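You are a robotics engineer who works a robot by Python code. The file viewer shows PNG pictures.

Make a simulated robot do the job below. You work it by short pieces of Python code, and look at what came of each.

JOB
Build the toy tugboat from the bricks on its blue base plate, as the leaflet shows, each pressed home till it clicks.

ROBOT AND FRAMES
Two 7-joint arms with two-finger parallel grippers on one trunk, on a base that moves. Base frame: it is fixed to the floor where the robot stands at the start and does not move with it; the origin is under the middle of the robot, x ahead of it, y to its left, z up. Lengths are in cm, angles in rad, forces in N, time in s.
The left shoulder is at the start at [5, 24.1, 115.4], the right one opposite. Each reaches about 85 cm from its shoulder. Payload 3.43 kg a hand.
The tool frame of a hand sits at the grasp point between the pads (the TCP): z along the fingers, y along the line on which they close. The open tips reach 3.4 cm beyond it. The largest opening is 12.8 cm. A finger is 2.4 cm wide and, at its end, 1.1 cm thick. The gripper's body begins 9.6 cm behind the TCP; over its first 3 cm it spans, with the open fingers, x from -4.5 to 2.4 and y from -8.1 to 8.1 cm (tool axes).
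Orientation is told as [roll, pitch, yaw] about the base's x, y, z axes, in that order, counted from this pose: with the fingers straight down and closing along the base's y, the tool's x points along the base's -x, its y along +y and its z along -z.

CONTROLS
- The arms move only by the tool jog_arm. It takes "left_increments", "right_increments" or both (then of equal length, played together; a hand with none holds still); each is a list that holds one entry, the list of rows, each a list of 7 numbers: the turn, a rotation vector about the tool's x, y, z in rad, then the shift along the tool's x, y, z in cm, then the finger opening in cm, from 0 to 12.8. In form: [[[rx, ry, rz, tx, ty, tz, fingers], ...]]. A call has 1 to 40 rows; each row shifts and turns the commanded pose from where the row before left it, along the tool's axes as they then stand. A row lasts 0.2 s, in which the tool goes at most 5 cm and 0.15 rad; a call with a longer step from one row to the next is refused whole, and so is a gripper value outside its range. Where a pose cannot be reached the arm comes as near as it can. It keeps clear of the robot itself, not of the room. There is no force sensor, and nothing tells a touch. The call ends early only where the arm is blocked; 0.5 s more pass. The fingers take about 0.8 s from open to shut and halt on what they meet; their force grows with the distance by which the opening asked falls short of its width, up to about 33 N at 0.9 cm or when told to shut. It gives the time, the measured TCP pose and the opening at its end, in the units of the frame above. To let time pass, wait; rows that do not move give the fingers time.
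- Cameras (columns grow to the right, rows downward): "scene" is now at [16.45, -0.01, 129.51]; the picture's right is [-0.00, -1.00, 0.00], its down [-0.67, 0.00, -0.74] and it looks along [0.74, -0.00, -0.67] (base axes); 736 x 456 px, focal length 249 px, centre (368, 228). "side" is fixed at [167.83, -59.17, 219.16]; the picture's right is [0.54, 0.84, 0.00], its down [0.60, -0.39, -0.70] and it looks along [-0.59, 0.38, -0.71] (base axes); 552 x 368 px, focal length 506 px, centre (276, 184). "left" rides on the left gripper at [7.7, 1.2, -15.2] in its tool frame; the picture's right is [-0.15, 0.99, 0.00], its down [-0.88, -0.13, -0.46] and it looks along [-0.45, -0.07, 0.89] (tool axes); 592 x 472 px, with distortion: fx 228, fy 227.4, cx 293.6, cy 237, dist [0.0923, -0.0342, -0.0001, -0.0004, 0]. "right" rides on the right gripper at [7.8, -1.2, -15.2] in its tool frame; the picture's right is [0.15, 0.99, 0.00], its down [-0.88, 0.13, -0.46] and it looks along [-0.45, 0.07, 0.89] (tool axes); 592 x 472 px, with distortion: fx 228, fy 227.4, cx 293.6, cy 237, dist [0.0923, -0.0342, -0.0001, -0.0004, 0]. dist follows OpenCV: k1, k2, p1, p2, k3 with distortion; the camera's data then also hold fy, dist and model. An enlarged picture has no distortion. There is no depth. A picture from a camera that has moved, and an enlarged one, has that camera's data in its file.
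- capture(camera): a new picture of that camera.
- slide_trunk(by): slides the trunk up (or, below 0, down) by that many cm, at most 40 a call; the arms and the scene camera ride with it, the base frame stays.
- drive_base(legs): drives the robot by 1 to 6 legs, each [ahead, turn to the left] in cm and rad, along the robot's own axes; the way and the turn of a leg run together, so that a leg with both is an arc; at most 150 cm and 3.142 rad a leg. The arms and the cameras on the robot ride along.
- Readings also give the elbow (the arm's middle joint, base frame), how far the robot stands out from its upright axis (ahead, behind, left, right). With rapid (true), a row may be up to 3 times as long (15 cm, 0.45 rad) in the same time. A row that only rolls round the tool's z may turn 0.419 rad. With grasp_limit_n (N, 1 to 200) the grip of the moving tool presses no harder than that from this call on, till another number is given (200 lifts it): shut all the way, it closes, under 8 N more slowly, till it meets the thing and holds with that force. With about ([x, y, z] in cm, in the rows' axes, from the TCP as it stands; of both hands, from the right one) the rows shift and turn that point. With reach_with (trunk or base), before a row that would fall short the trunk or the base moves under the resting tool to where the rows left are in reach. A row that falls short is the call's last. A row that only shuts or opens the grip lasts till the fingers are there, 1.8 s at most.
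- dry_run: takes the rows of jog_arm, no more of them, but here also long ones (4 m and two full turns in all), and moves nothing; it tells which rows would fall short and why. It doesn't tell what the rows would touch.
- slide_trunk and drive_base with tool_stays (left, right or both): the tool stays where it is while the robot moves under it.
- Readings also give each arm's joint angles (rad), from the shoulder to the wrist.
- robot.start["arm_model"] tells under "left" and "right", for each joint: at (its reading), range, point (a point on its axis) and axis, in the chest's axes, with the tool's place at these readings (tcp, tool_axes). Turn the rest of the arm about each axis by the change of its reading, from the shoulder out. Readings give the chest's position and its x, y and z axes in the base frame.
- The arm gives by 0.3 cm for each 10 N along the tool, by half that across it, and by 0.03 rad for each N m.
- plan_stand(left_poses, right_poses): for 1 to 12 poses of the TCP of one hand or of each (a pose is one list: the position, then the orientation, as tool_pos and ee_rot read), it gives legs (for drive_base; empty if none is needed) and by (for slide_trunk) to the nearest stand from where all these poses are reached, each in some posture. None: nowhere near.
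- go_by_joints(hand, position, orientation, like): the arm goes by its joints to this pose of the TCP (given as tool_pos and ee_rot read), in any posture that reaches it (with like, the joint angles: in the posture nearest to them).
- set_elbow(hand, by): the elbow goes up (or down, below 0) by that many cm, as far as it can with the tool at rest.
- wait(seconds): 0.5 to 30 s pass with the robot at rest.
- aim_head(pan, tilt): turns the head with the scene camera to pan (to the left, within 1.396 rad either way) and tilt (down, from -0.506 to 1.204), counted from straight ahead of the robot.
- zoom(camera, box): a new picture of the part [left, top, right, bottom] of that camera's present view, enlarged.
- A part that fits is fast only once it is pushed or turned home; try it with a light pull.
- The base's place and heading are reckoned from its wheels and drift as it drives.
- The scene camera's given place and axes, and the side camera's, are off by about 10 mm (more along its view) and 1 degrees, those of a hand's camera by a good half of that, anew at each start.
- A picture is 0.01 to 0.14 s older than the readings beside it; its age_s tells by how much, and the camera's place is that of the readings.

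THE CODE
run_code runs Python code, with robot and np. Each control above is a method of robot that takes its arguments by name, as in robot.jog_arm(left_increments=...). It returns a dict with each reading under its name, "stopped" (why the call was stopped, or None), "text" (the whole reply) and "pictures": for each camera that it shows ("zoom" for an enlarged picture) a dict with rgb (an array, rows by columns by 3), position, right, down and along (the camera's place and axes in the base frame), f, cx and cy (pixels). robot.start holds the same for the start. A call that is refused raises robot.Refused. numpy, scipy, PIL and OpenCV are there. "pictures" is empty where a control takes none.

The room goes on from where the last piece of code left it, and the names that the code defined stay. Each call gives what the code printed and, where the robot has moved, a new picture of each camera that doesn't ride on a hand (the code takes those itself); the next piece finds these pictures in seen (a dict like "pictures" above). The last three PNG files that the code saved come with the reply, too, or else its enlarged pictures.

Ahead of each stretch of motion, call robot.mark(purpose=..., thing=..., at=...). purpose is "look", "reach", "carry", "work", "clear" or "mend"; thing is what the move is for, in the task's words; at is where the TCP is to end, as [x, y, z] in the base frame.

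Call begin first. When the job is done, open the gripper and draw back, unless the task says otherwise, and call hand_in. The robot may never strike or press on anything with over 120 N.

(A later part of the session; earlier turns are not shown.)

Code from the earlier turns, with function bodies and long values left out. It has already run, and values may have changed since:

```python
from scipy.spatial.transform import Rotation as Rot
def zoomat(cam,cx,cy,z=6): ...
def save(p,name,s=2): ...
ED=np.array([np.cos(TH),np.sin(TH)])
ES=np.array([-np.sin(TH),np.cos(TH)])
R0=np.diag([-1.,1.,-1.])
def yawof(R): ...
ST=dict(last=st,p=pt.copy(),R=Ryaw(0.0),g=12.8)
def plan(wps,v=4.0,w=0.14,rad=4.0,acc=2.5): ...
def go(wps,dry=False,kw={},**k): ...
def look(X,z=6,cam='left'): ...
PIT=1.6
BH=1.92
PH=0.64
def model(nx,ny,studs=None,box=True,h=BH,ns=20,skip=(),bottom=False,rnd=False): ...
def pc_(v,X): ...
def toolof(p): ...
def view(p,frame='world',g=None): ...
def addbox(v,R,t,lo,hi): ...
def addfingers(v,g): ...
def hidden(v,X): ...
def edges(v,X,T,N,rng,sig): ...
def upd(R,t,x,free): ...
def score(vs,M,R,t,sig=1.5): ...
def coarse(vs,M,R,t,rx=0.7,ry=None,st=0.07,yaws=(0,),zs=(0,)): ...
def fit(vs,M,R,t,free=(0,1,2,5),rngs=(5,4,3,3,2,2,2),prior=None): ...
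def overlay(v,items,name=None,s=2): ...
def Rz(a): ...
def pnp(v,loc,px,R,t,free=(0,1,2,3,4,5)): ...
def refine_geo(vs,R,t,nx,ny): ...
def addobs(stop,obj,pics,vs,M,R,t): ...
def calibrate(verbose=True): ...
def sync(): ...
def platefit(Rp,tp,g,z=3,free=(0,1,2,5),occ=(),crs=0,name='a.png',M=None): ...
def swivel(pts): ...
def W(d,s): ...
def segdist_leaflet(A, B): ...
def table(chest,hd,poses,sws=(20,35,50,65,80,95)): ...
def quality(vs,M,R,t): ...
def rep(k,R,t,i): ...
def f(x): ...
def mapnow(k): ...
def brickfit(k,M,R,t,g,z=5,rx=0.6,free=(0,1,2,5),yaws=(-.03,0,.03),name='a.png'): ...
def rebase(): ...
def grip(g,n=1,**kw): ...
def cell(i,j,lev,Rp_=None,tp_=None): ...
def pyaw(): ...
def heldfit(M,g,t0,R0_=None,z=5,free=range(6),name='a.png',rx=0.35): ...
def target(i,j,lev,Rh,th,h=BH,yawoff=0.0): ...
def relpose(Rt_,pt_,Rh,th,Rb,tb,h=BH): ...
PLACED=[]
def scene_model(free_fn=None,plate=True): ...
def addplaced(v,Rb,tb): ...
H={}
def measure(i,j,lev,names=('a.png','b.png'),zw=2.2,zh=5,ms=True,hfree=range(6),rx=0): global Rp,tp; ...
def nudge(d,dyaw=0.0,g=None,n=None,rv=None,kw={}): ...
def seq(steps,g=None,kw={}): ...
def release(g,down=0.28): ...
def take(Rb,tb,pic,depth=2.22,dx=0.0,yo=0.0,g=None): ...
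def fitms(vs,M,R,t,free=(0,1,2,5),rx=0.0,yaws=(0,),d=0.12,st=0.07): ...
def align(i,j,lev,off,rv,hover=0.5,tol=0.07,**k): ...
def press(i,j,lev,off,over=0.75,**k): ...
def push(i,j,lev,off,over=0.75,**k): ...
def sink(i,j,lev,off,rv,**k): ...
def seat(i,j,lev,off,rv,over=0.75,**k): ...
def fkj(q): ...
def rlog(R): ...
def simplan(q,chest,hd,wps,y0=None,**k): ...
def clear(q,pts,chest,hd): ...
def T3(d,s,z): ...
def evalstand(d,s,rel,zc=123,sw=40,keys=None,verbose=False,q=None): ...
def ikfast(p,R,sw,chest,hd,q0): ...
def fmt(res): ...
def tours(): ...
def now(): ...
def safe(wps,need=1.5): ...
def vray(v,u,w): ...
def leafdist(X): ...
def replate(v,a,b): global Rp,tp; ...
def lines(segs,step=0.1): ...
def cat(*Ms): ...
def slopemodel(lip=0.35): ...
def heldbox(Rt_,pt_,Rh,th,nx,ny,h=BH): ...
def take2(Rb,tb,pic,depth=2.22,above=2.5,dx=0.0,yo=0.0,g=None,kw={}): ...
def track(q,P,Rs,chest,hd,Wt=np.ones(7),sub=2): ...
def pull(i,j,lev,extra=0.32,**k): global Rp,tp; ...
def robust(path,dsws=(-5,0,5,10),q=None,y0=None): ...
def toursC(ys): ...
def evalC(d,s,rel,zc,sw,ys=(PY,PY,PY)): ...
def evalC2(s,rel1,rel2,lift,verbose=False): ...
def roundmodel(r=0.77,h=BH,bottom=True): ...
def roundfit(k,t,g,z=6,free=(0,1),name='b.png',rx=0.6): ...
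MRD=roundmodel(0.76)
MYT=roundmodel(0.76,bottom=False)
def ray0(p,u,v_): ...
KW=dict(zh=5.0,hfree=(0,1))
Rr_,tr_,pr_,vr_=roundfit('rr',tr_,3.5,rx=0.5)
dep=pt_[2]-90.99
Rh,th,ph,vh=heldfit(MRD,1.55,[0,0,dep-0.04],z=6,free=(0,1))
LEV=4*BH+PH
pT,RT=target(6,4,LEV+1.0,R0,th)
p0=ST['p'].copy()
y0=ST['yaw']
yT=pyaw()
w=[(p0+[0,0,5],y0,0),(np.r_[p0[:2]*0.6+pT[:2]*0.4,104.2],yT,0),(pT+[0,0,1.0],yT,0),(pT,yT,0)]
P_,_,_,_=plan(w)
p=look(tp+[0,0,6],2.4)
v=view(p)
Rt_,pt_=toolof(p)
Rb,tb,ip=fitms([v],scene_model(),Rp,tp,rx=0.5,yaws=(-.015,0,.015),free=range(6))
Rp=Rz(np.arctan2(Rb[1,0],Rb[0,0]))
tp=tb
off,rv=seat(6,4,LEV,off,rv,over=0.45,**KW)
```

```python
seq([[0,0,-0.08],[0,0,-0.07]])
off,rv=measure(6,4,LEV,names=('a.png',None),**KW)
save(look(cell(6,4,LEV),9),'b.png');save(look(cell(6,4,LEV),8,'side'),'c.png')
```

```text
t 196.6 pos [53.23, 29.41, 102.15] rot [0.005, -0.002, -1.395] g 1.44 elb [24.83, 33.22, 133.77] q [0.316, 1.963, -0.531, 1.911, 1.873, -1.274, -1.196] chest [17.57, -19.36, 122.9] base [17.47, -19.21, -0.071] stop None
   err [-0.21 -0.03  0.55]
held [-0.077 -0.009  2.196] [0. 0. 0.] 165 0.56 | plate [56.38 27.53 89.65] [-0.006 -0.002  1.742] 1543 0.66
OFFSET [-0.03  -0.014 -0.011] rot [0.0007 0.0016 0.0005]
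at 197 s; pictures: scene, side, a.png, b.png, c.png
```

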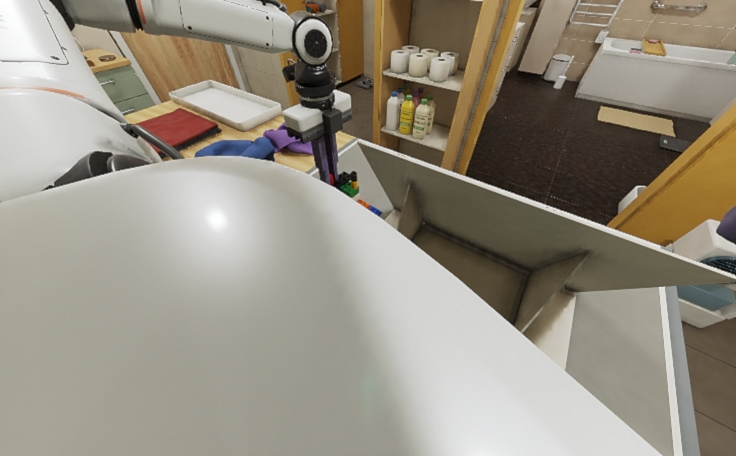

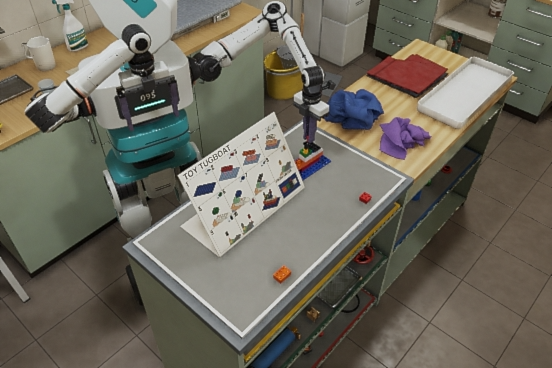

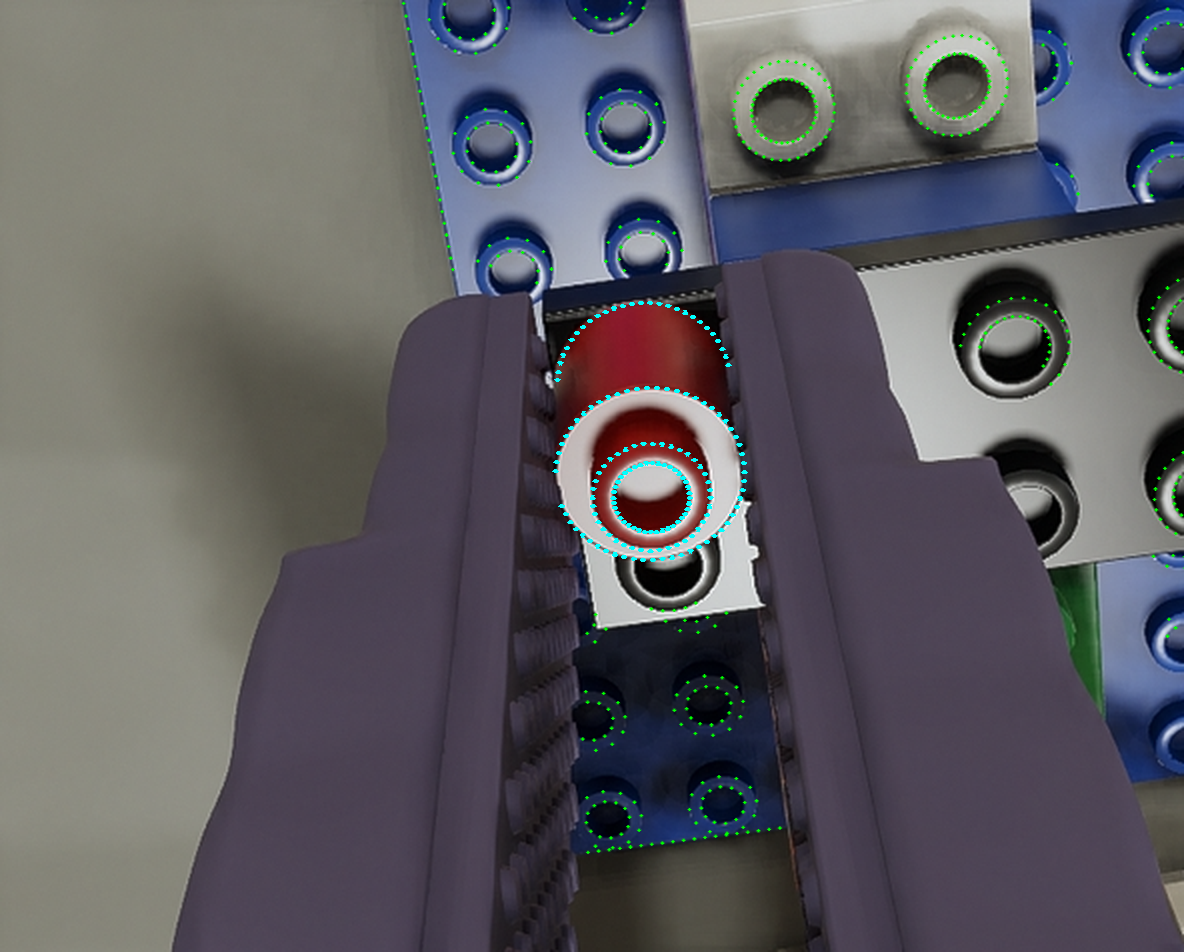

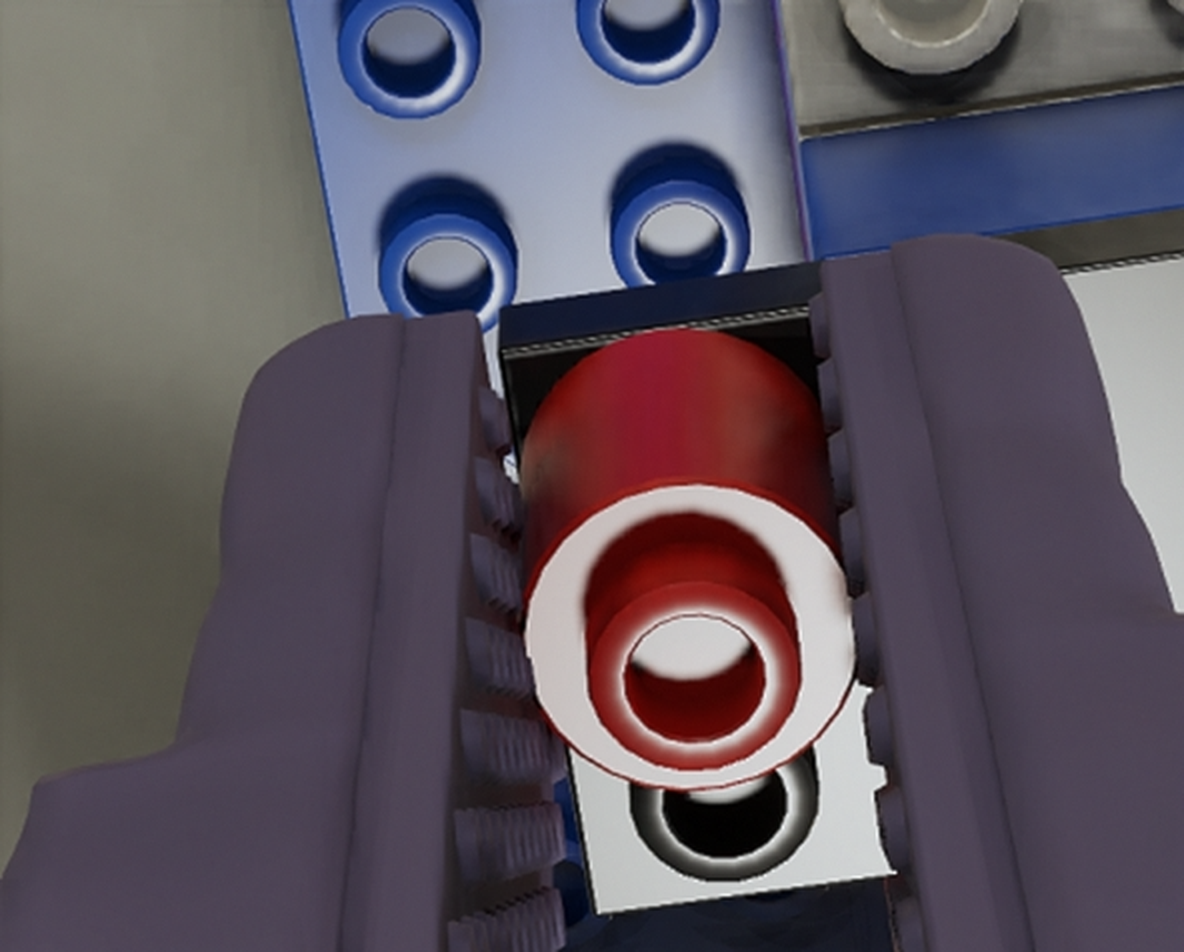

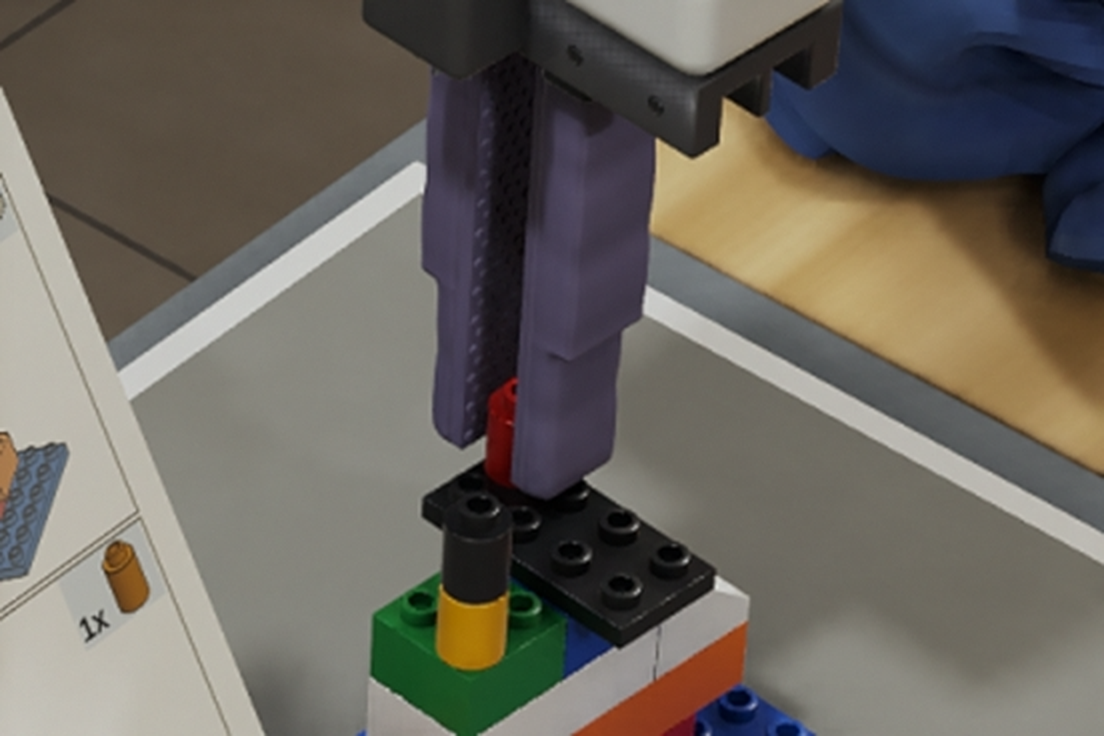

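```python
tp_seat=tp.copy();Rp_seat=Rp.copy();Rb0,tb0=H['Rb'].copy(),H['tb'].copy();Ra_,pa_=toolof(H['views'][0]);z0=ST['last']['left_tool_pos'][2]
seq([[0,0,0.22],[0,0,0.18],[0,0,0.17]])
Rt_,pt_=toolof(robot.capture(camera='left')['pictures']['left']);g=1.56
ph=look(pt_+Rt_@H['t'],5);pP=look(0.5*(tp+[0,0,LEV])+0.5*(pt_+Rt_@H['t']),2.2)
Rc=Rt_@Ra_.T@Rb0;tc=pt_+Rt_@Ra_.T@(tb0-pa_);loc=np.array([(6-4.5)*PIT,(4-2.5)*PIT,LEV]);piv=tc+Rc@loc
vs=[view(p) for p in (ph,pP)];SM=scene_model()
for v in vs: addfingers(v,g);addbox(v,*heldbox(Rt_,pt_,H['R'],H['t'],1,1));addplaced(v,Rc,tc)
best=None
for ax_,ay_,dz in ((0,0,0),(0.015,0,0),(0.03,0,0),(0,-0.015,0),(0.015,-0.015,0),(0,0,-0.2)):
    R1=Rc@Rot.from_rotvec([ax_,ay_,0]).as_matrix();t1=piv-R1@loc+[0,0,dz]
    R_,t_,ip=fitms(vs,SM,R1,t1,rx=0,free=range(6))
    o=R_.T@(pt_+Rt_@(H['t']+H['R']@[0,0,-BH])-t_)-loc
    print(t_.round(2),Rot.from_matrix(R_).as_euler('xyz').round(3),ip['q'],o.round(3))
    if best is None or ip['q']>best[0]: best=(ip['q'],R_,t_)
print('tool rose',ST['last']['left_tool_pos'][2]-z0)
overlay(vs[0],[(SM,best[1],best[2])],'a.png');save(look(cell(6,4,LEV),9),'b.png')
```

```text
t 197.6 pos [53.24, 29.41, 102.2] rot [0.001, -0.002, -1.398] g 1.44 elb [24.83, 33.22, 133.77] q [0.318, 1.965, -0.529, 1.911, 1.876, -1.279, -1.196] chest [17.65, -19.4, 122.85] base [17.47, -19.21, -0.071] stop None
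   err [-0.2  -0.03  0.03]
[56.14 27.33 89.74] [ 0.002 -0.     1.746] 0.67 [-0.029 -0.008 -0.011]
[56.14 27.33 89.74] [ 0.002 -0.     1.746] 0.67 [-0.029 -0.008 -0.012]
[56.14 27.34 89.71] [0.024 0.    1.744] 0.49 [-0.043  0.19  -0.028]
[56.14 27.33 89.74] [ 0.002 -0.     1.746] 0.67 [-0.029 -0.008 -0.011]
[56.14 27.33 89.75] [ 0.002 -0.     1.746] 0.67 [-0.03  -0.008 -0.013]
[56.14 27.33 89.74] [ 0.002 -0.     1.746] 0.67 [-0.029 -0.008 -0.011]
tool rose 0.04999999999999716
at 198 s; pictures: scene, side, a.png, b.png
```

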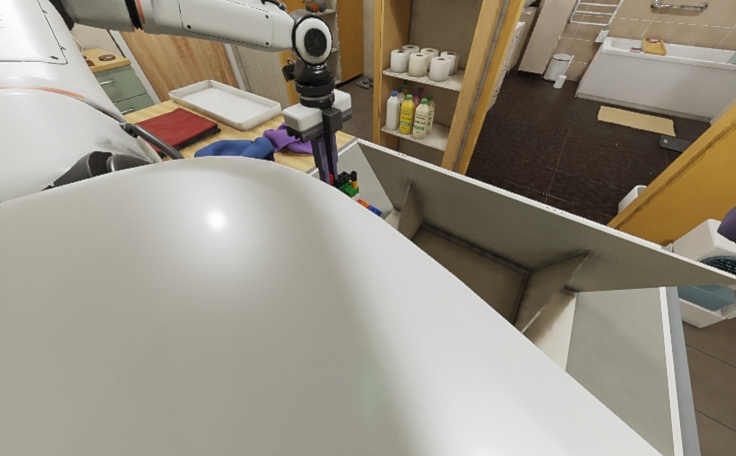

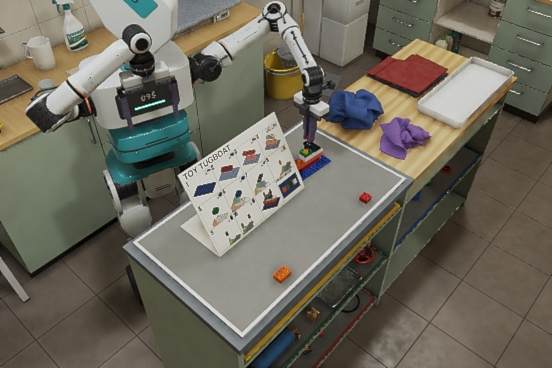

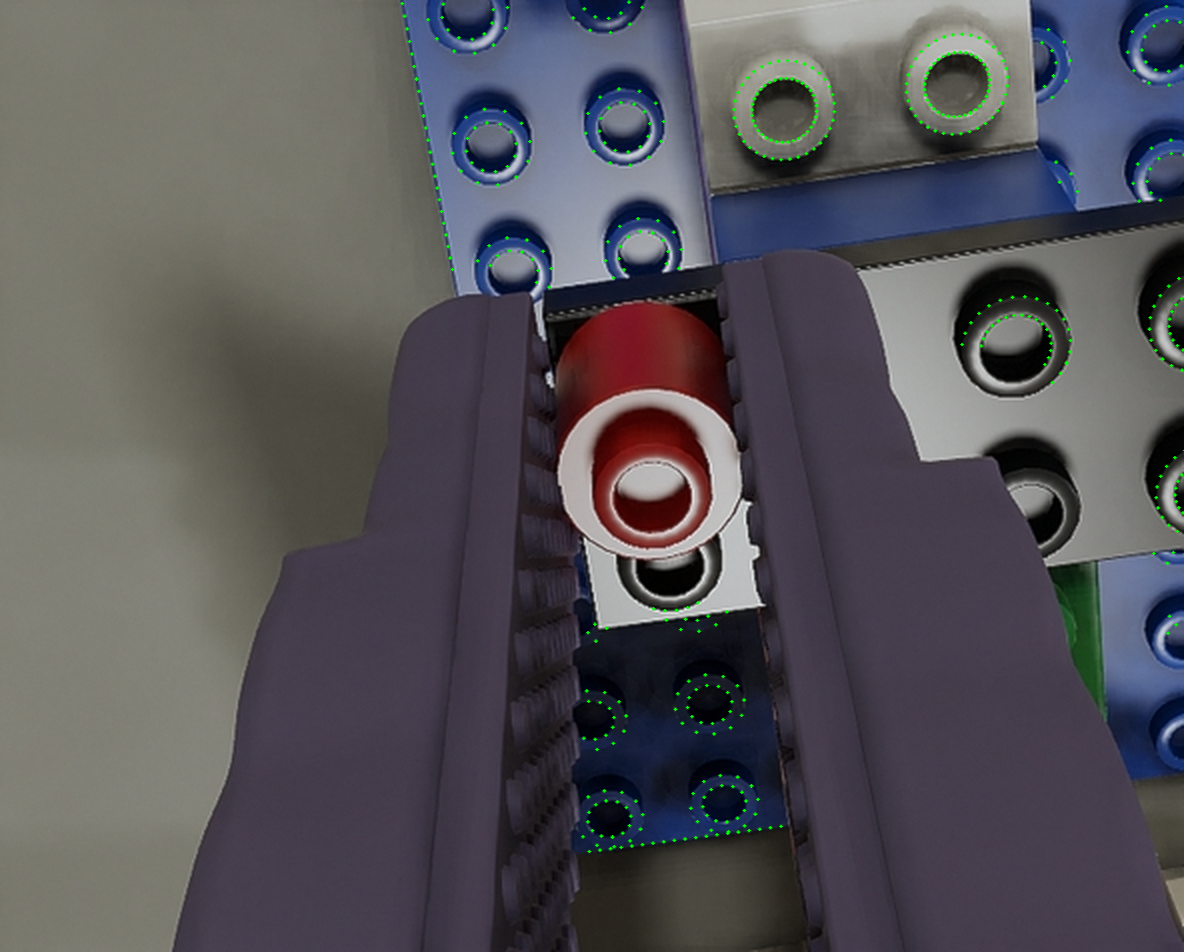

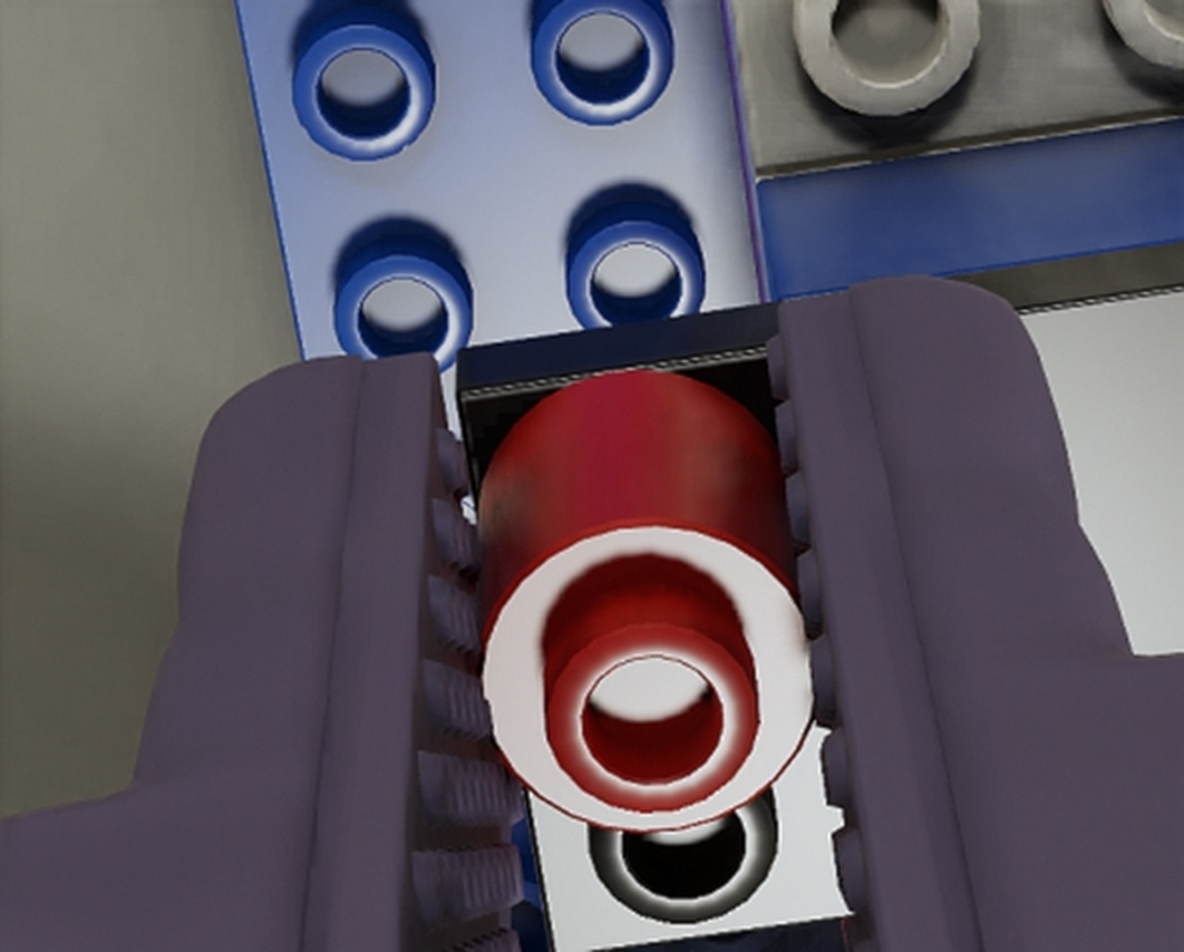

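```python
seq([[0,0,0.1],[0,0,0.09]])
def hang():
    Rt_,pt_=toolof(robot.capture(camera='left')['pictures']['left']);g=1.56
    ph=look(pt_+Rt_@H['t'],5);pP=look(0.5*(tp+[0,0,LEV])+0.5*(pt_+Rt_@H['t']),2.2)
    Rc=Rt_@Ra_.T@Rb0;tc=pt_+Rt_@Ra_.T@(tb0-pa_);piv=tc+Rc@loc
    vs=[view(p) for p in (ph,pP)];SM=scene_model()
    for v in vs: addfingers(v,g);addbox(v,*heldbox(Rt_,pt_,H['R'],H['t'],1,1));addplaced(v,Rc,tc)
    best=None
    for ax_,ay_,dz in ((0,0,0),(0.015,0,0),(0.03,0,0),(0,-0.015,0),(0.015,-0.015,0),(0,0,-0.2)):
        R1=Rc@Rot.from_rotvec([ax_,ay_,0]).as_matrix();t1=piv-R1@loc+[0,0,dz]
        R_,t_,ip=fitms(vs,SM,R1,t1,rx=0,free=range(6))
        o=R_.T@(pt_+Rt_@(H['t']+H['R']@[0,0,-BH])-t_)-loc
        print(t_.round(2),Rot.from_matrix(R_).as_euler('xyz').round(3),ip['q'],o.round(3))
        if best is None or ip['q']>best[0]: best=(ip['q'],R_,t_)
    print('tool rose',ST['last']['left_tool_pos'][2]-z0,pt_[2]-pa_[2])
    overlay(vs[0],[(SM,best[1],best[2])],'a.png');save(look(cell(6,4,LEV),9),'b.png')
hang()
```

```text
t 198.2 pos [53.25, 29.47, 102.47] rot [0.001, -0.001, -1.398] g 1.44 elb [24.65, 33.58, 134.0] q [0.319, 1.967, -0.525, 1.911, 1.878, -1.285, -1.197] chest [17.64, -19.4, 122.86] base [17.47, -19.21, -0.071] stop None
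   err [-0.19  0.03  0.11]
[55.95 27.46 89.86] [ 0.005 -0.001  1.748] 0.5 [-0.085 -0.113  0.106]
[55.94 27.47 89.91] [ 0.017 -0.01   1.748] 0.65 [-0.029 -0.008  0.004]
[55.94 27.47 89.91] [ 0.017 -0.01   1.748] 0.65 [-0.029 -0.008  0.005]
[55.94 27.47 89.93] [ 0.003 -0.011  1.749] 0.49 [-0.014 -0.134  0.012]
[55.94 27.47 89.91] [ 0.017 -0.01   1.748] 0.65 [-0.03  -0.008  0.002]
[55.94 27.46 89.86] [ 0.002 -0.002  1.749] 0.49 [-0.079 -0.135  0.1  ]
tool rose 0.3199999999999932 0.3445956990605197
at 198 s; pictures: scene, side, a.png, b.png
```

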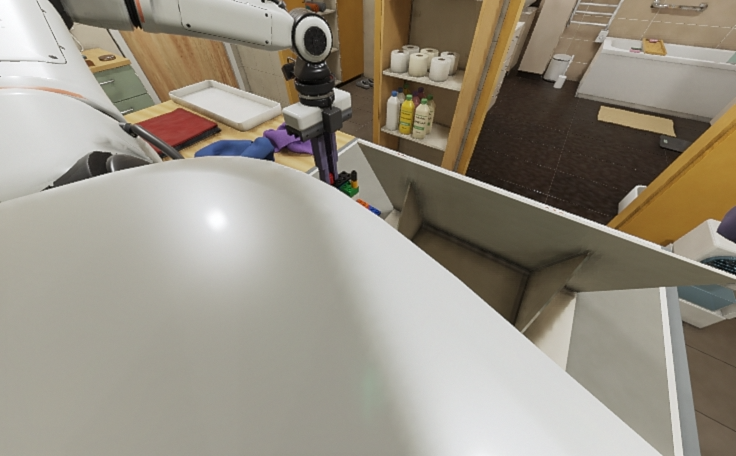

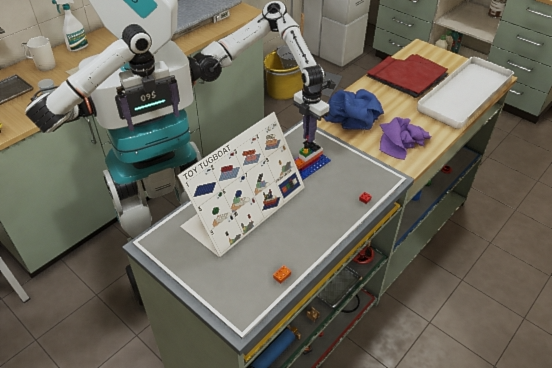

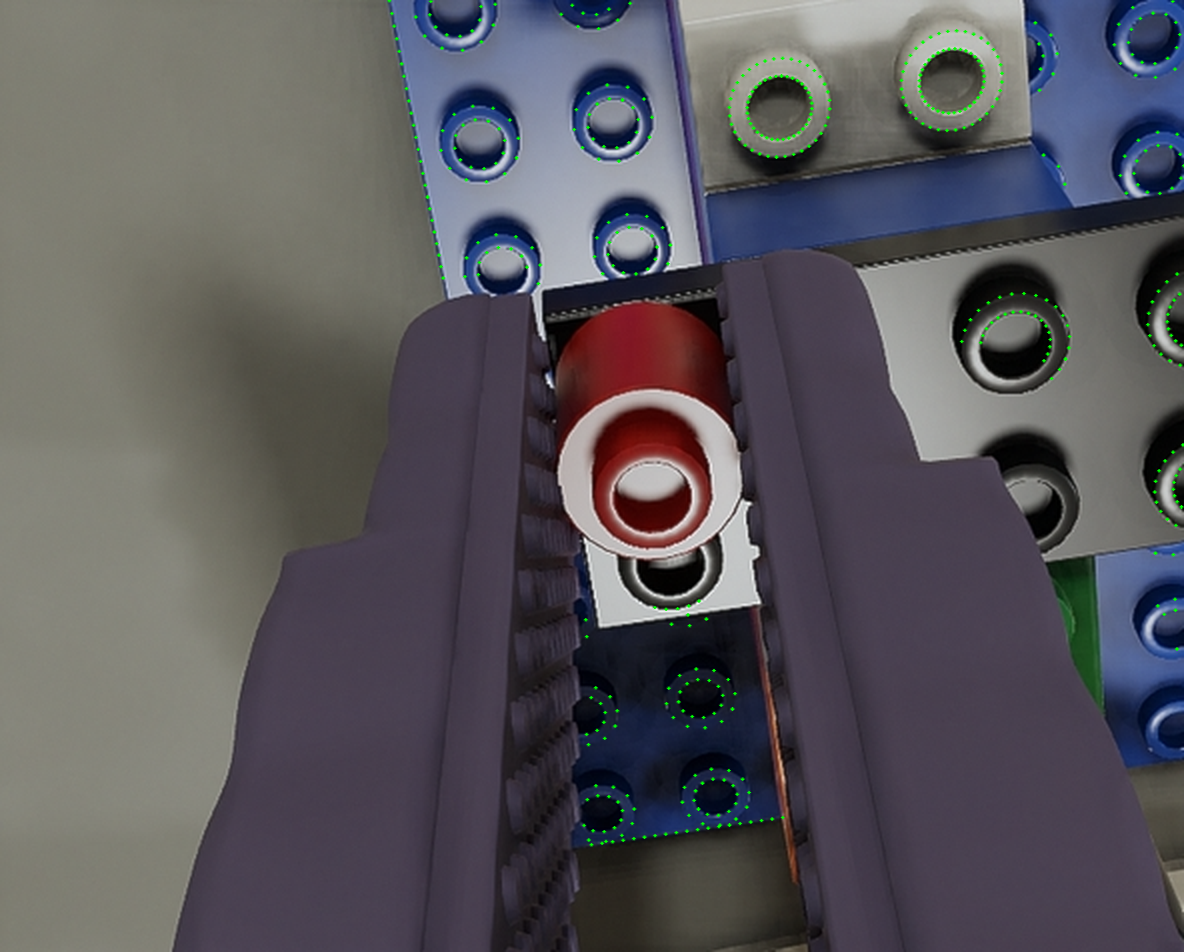

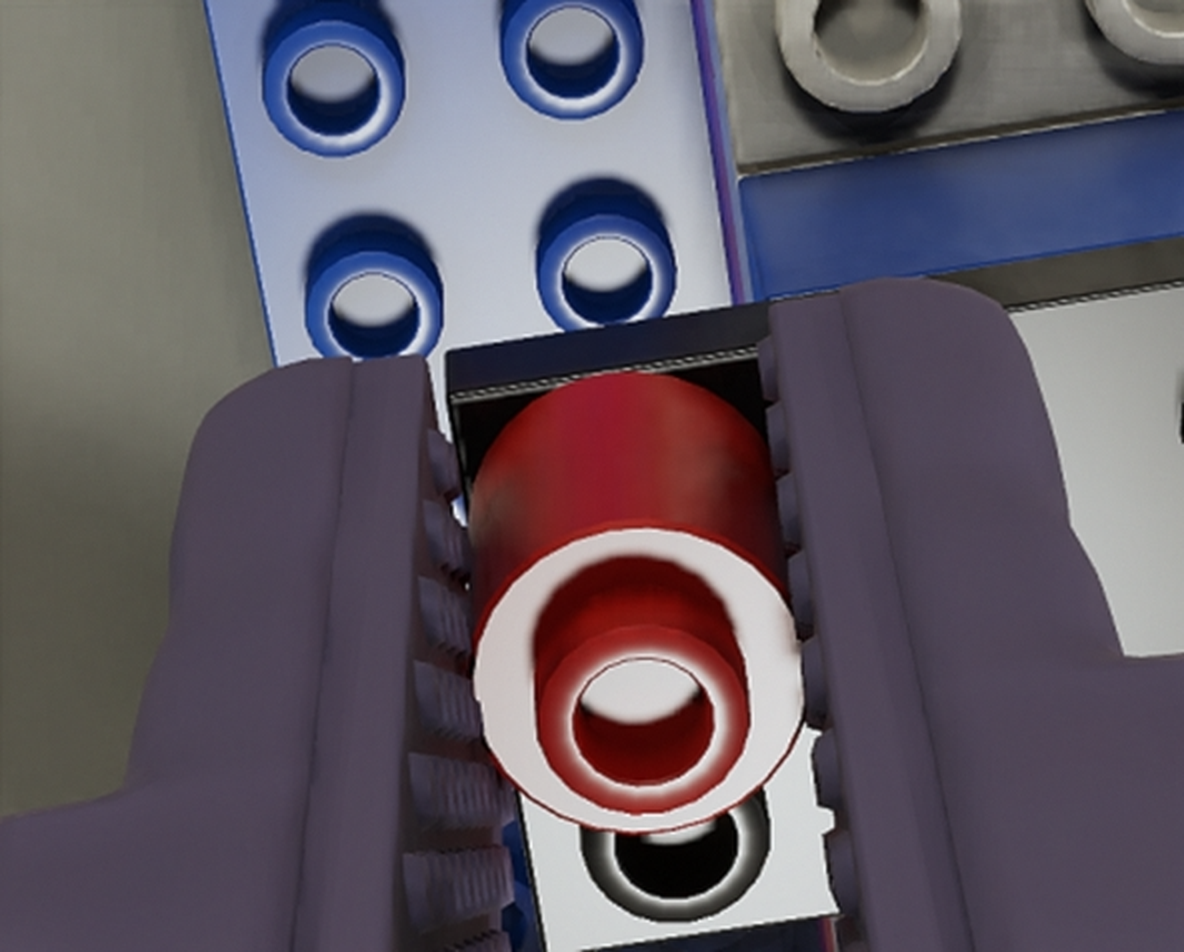

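```python
Rp=Rp_seat.copy();tp=tp_seat.copy()
seq([[0,0,-0.25],[0,0,-0.22],[0,0,-0.2]])
off,rv=measure(6,4,LEV,names=(None,None),**dict(KW,rx=0))
release(3.4,-0.33)
PLACED.append(('redr',6,4,LEV+BH,1,1,MYT,0,BH))
p=look(tp+[0,0,7],2.4);v=view(p);addfingers(v,3.5);addplaced(v,Rp,tp)
Rb,tb,ip=fitms([v],scene_model(),Rp,tp,rx=0.4,free=range(6));print(tb.round(3),Rot.from_matrix(Rb).as_euler('xyz').round(3),ip['q'])
Rp=Rz(np.arctan2(Rb[1,0],Rb[0,0]));tp=tb
p=look(cell(6,3.5,LEV),5);v=view(p);addfingers(v,3.5);addplaced(v,Rp,tp);overlay(v,[(scene_model(),Rb,tb)],'a.png')
p0=ST['p'].copy();y=pyaw()
for back,up in ((6,12),(8,14),(10,14)):
    e=p0+np.r_[-ED*back,up]+np.r_[ES*2,0];print(back,up,e.round(1));safe([(p0+[0,0,4],y,3.4),(e,y,6)])
```

```text
t 198.9 pos [53.32, 29.38, 102.27] rot [0.002, -0.001, -1.398] g 1.44 elb [24.48, 33.52, 133.75] q [0.318, 1.962, -0.531, 1.911, 1.871, -1.276, -1.194] chest [17.6, -19.44, 122.87] base [17.47, -19.21, -0.071] stop None
   err [-0.12 -0.06  0.58]
held [-0.076 -0.007  2.196] [0. 0. 0.] 165 0.52 | plate [56.2  27.62 89.65] [-0.004 -0.002  1.744] 1526 0.66
OFFSET [-0.023 -0.01  -0.009] rot [ 0.002   0.0013 -0.001 ]
t 200.0 pos [53.32, 29.38, 102.26] rot [0.002, -0.001, -1.398] g 3.45 elb [24.53, 33.76, 133.7] q [0.319, 1.963, -0.532, 1.913, 1.871, -1.276, -1.194] chest [17.64, -19.41, 122.86] base [17.47, -19.21, -0.071] stop None
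[56.202 27.624 89.656] [-0.003 -0.003  1.744] 0.66
6 12 [ 47.1  29.7 114. ]
sim: reach err 0.0 clear [23.2 12.6 11.6  7.6] q [ 0.6   2.24 -0.57  1.97  2.12 -1.49 -1.33] elbow [ 17.1  29.9 138.9] sw 68
8 14 [ 45.2  29.1 116. ]
sim: reach err 0.0 clear [23.2 12.6 11.6  7.6] q [ 0.67  2.3  -0.57  1.99  2.16 -1.54 -1.35] elbow [ 15.1  28.9 139.5] sw 69
10 14 [ 43.3  28.6 116. ]
sim: reach err 0.0 clear [23.2 12.6 11.6  7.6] q [ 0.73  2.35 -0.62  2.05  2.18 -1.53 -1.36] elbow [ 13.2  27.9 139.7] sw 69
at 200 s; pictures: scene, side, a.png
```

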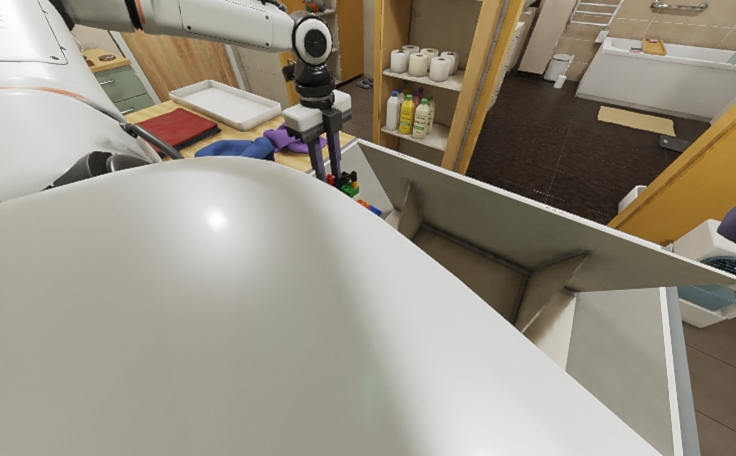

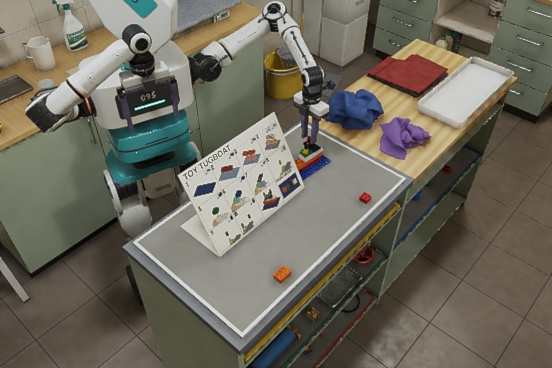

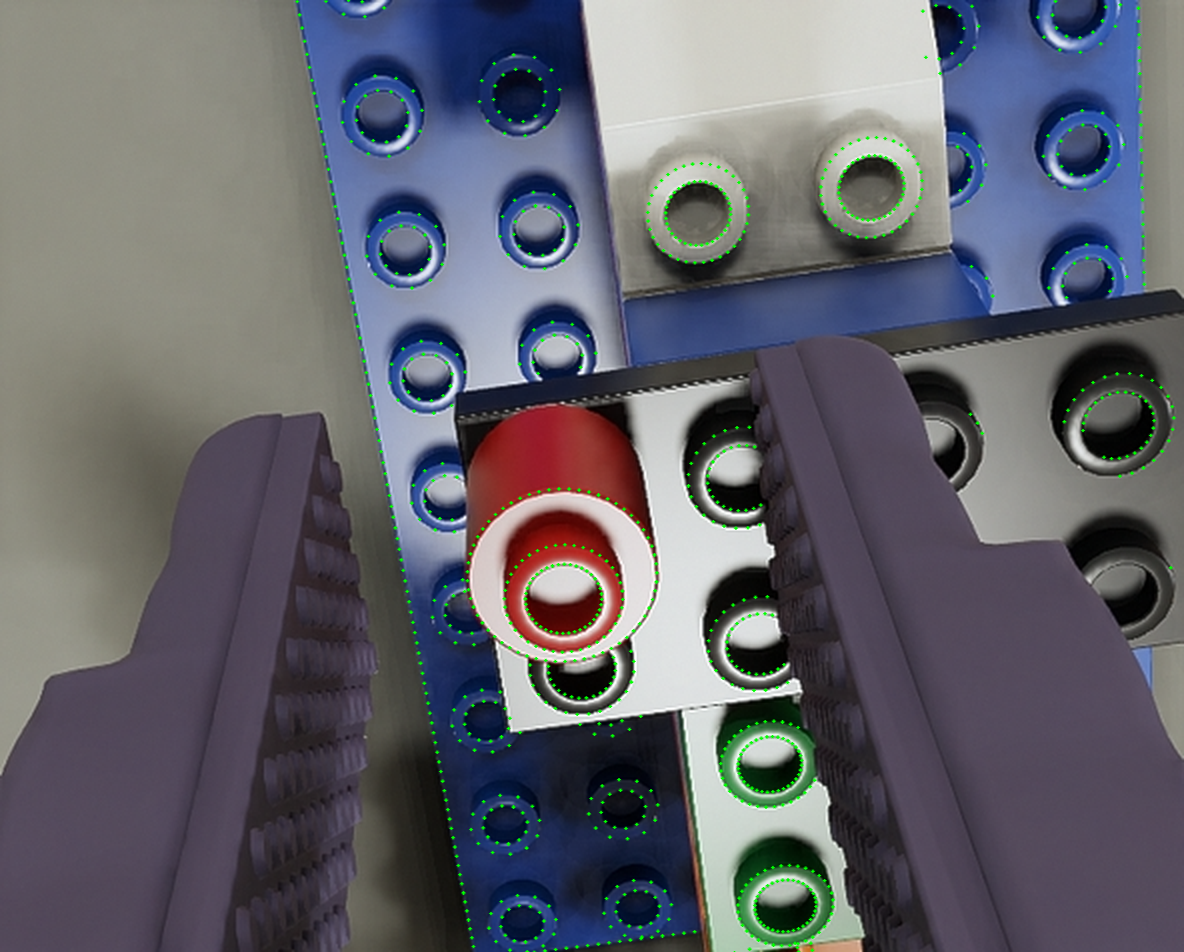

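```python
e=p0+np.r_[-ED*10,14]+np.r_[ES*2,0]
robot.mark(purpose='clear',thing='toy tugboat',at=list(map(float,e)))
w=[(p0+[0,0,5],y,3.4),(e,y,8.0)]
P_,_,G_,_=plan(w);print(np.c_[np.array([Rp.T@(a-p0) for a in P_]),G_].round(1))
if safe(w): go(w)
p=look(tp+[0,0,6],3.6);save(p,'a.png');pfin=p
save(look(tp+[0,0,5],6,'side'),'b.png')
save(zoomat('side',280,195,7),'c.png')
```

```text
[[ 0.   0.   0.7  3.4]
 [ 0.   0.   2.6  3.4]
 [ 0.1  1.1  5.6  8. ]
 [ 0.3  3.3  8.   8. ]
 [ 0.5  5.8 10.1  8. ]
 [ 0.7  8.2 12.3  8. ]
 [ 0.9  9.7 13.6  8. ]
 [ 0.9 10.2 14.   8. ]]
sim: reach err 0.0 clear [23.2 12.6 11.6  7.6] q [ 0.73  2.35 -0.62  2.05  2.18 -1.54 -1.36] elbow [ 13.2  28.  139.5] sw 69
t 202.1 pos [43.07, 28.59, 116.09] rot [0.001, -0.004, -1.398] g 8.0 elb [12.78, 28.57, 138.47] q [0.778, 2.321, -0.627, 2.053, 2.161, -1.576, -1.342] chest [17.75, -19.43, 122.71] base [17.47, -19.21, -0.071] stop None
   err [-0.2   0.    0.07] rows 8
at 202 s; pictures: scene, side, a.png, b.png, c.png
```

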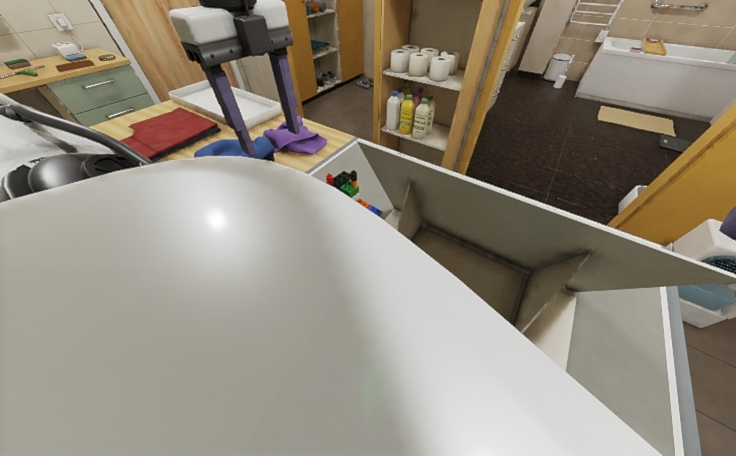

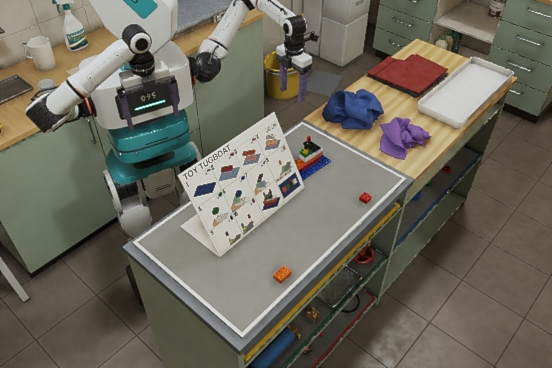

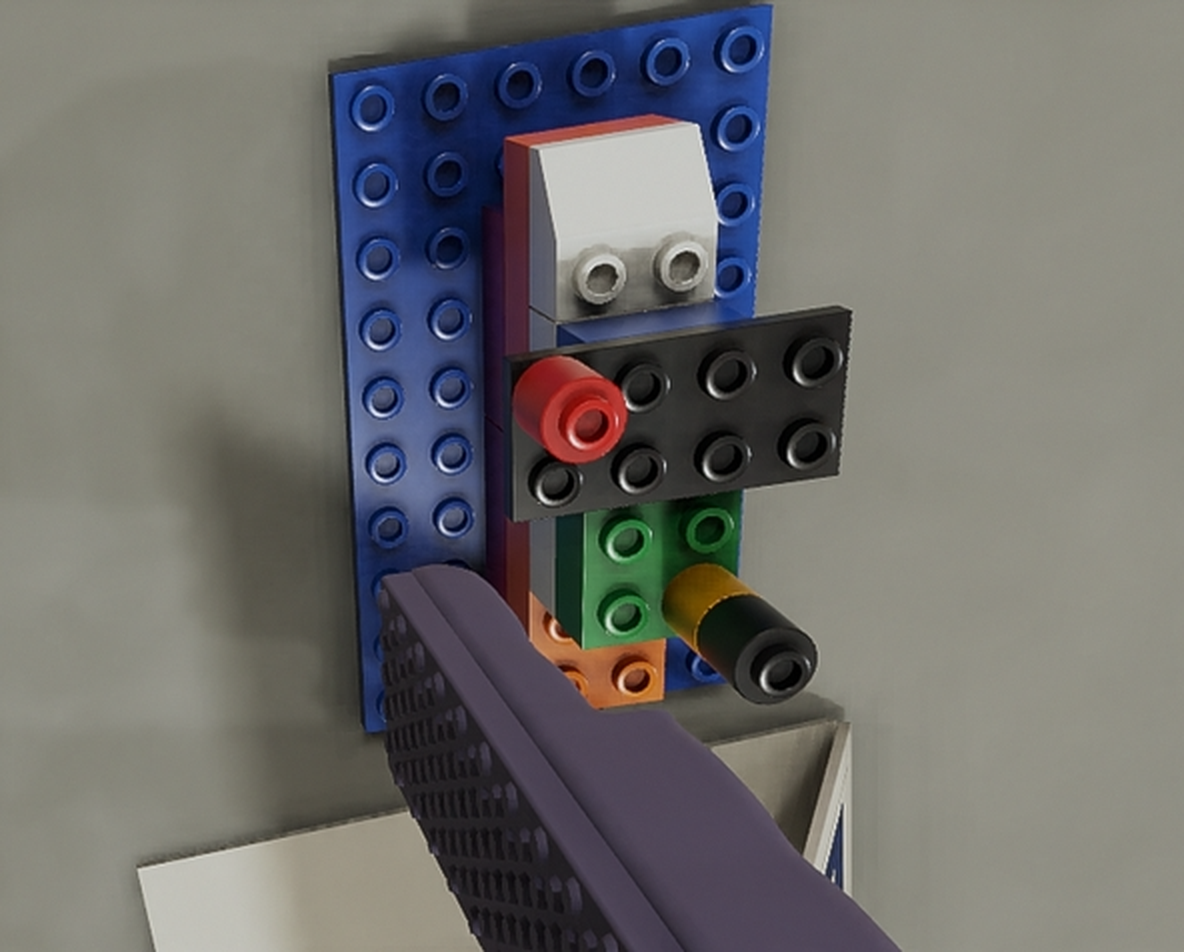

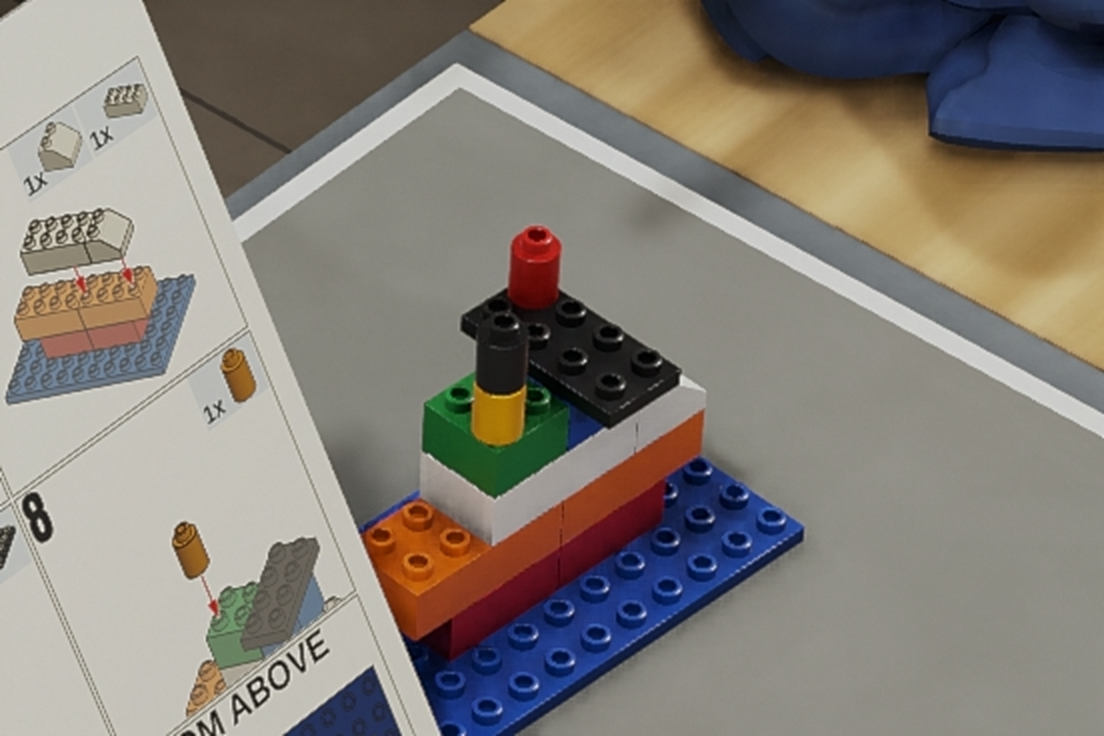

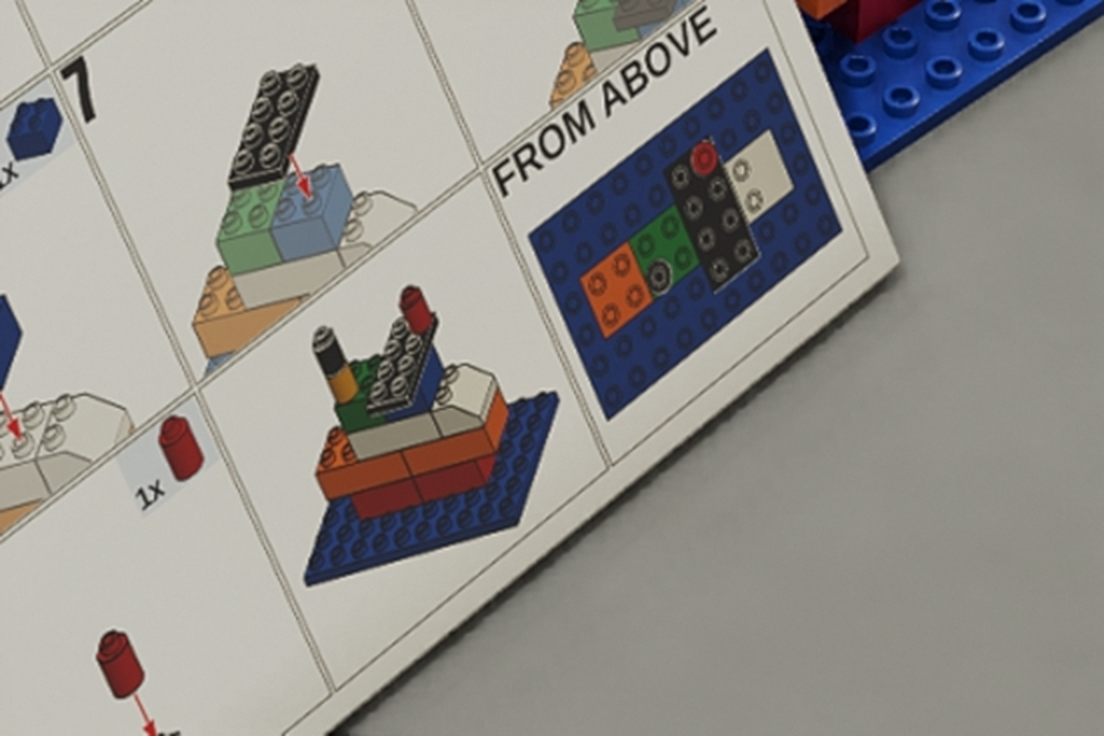

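```python
v=view(pfin);addfingers(v,8.1);addplaced(v,Rp,tp)
Rb,tb,ip=fitms([v],scene_model(),Rp,tp,rx=0.6,free=range(6));print(tb.round(2),Rot.from_matrix(Rb).as_euler('xyz').round(3),ip['med'],ip['q'])
overlay(v,[(scene_model(),Rb,tb)],'a.png')
s0=robot.start['pictures']['side']['rgb'];s1=robot.capture(camera='side')['pictures']['side']['rgb']
save(np.vstack([s0[40:350,110:530],s1[40:350,110:530]]),'b.png')
```

```text
[56.31 27.52 89.78] [-0.005 -0.002  1.745] 0.25 0.69
at 202 s; pictures: a.png, b.png
```

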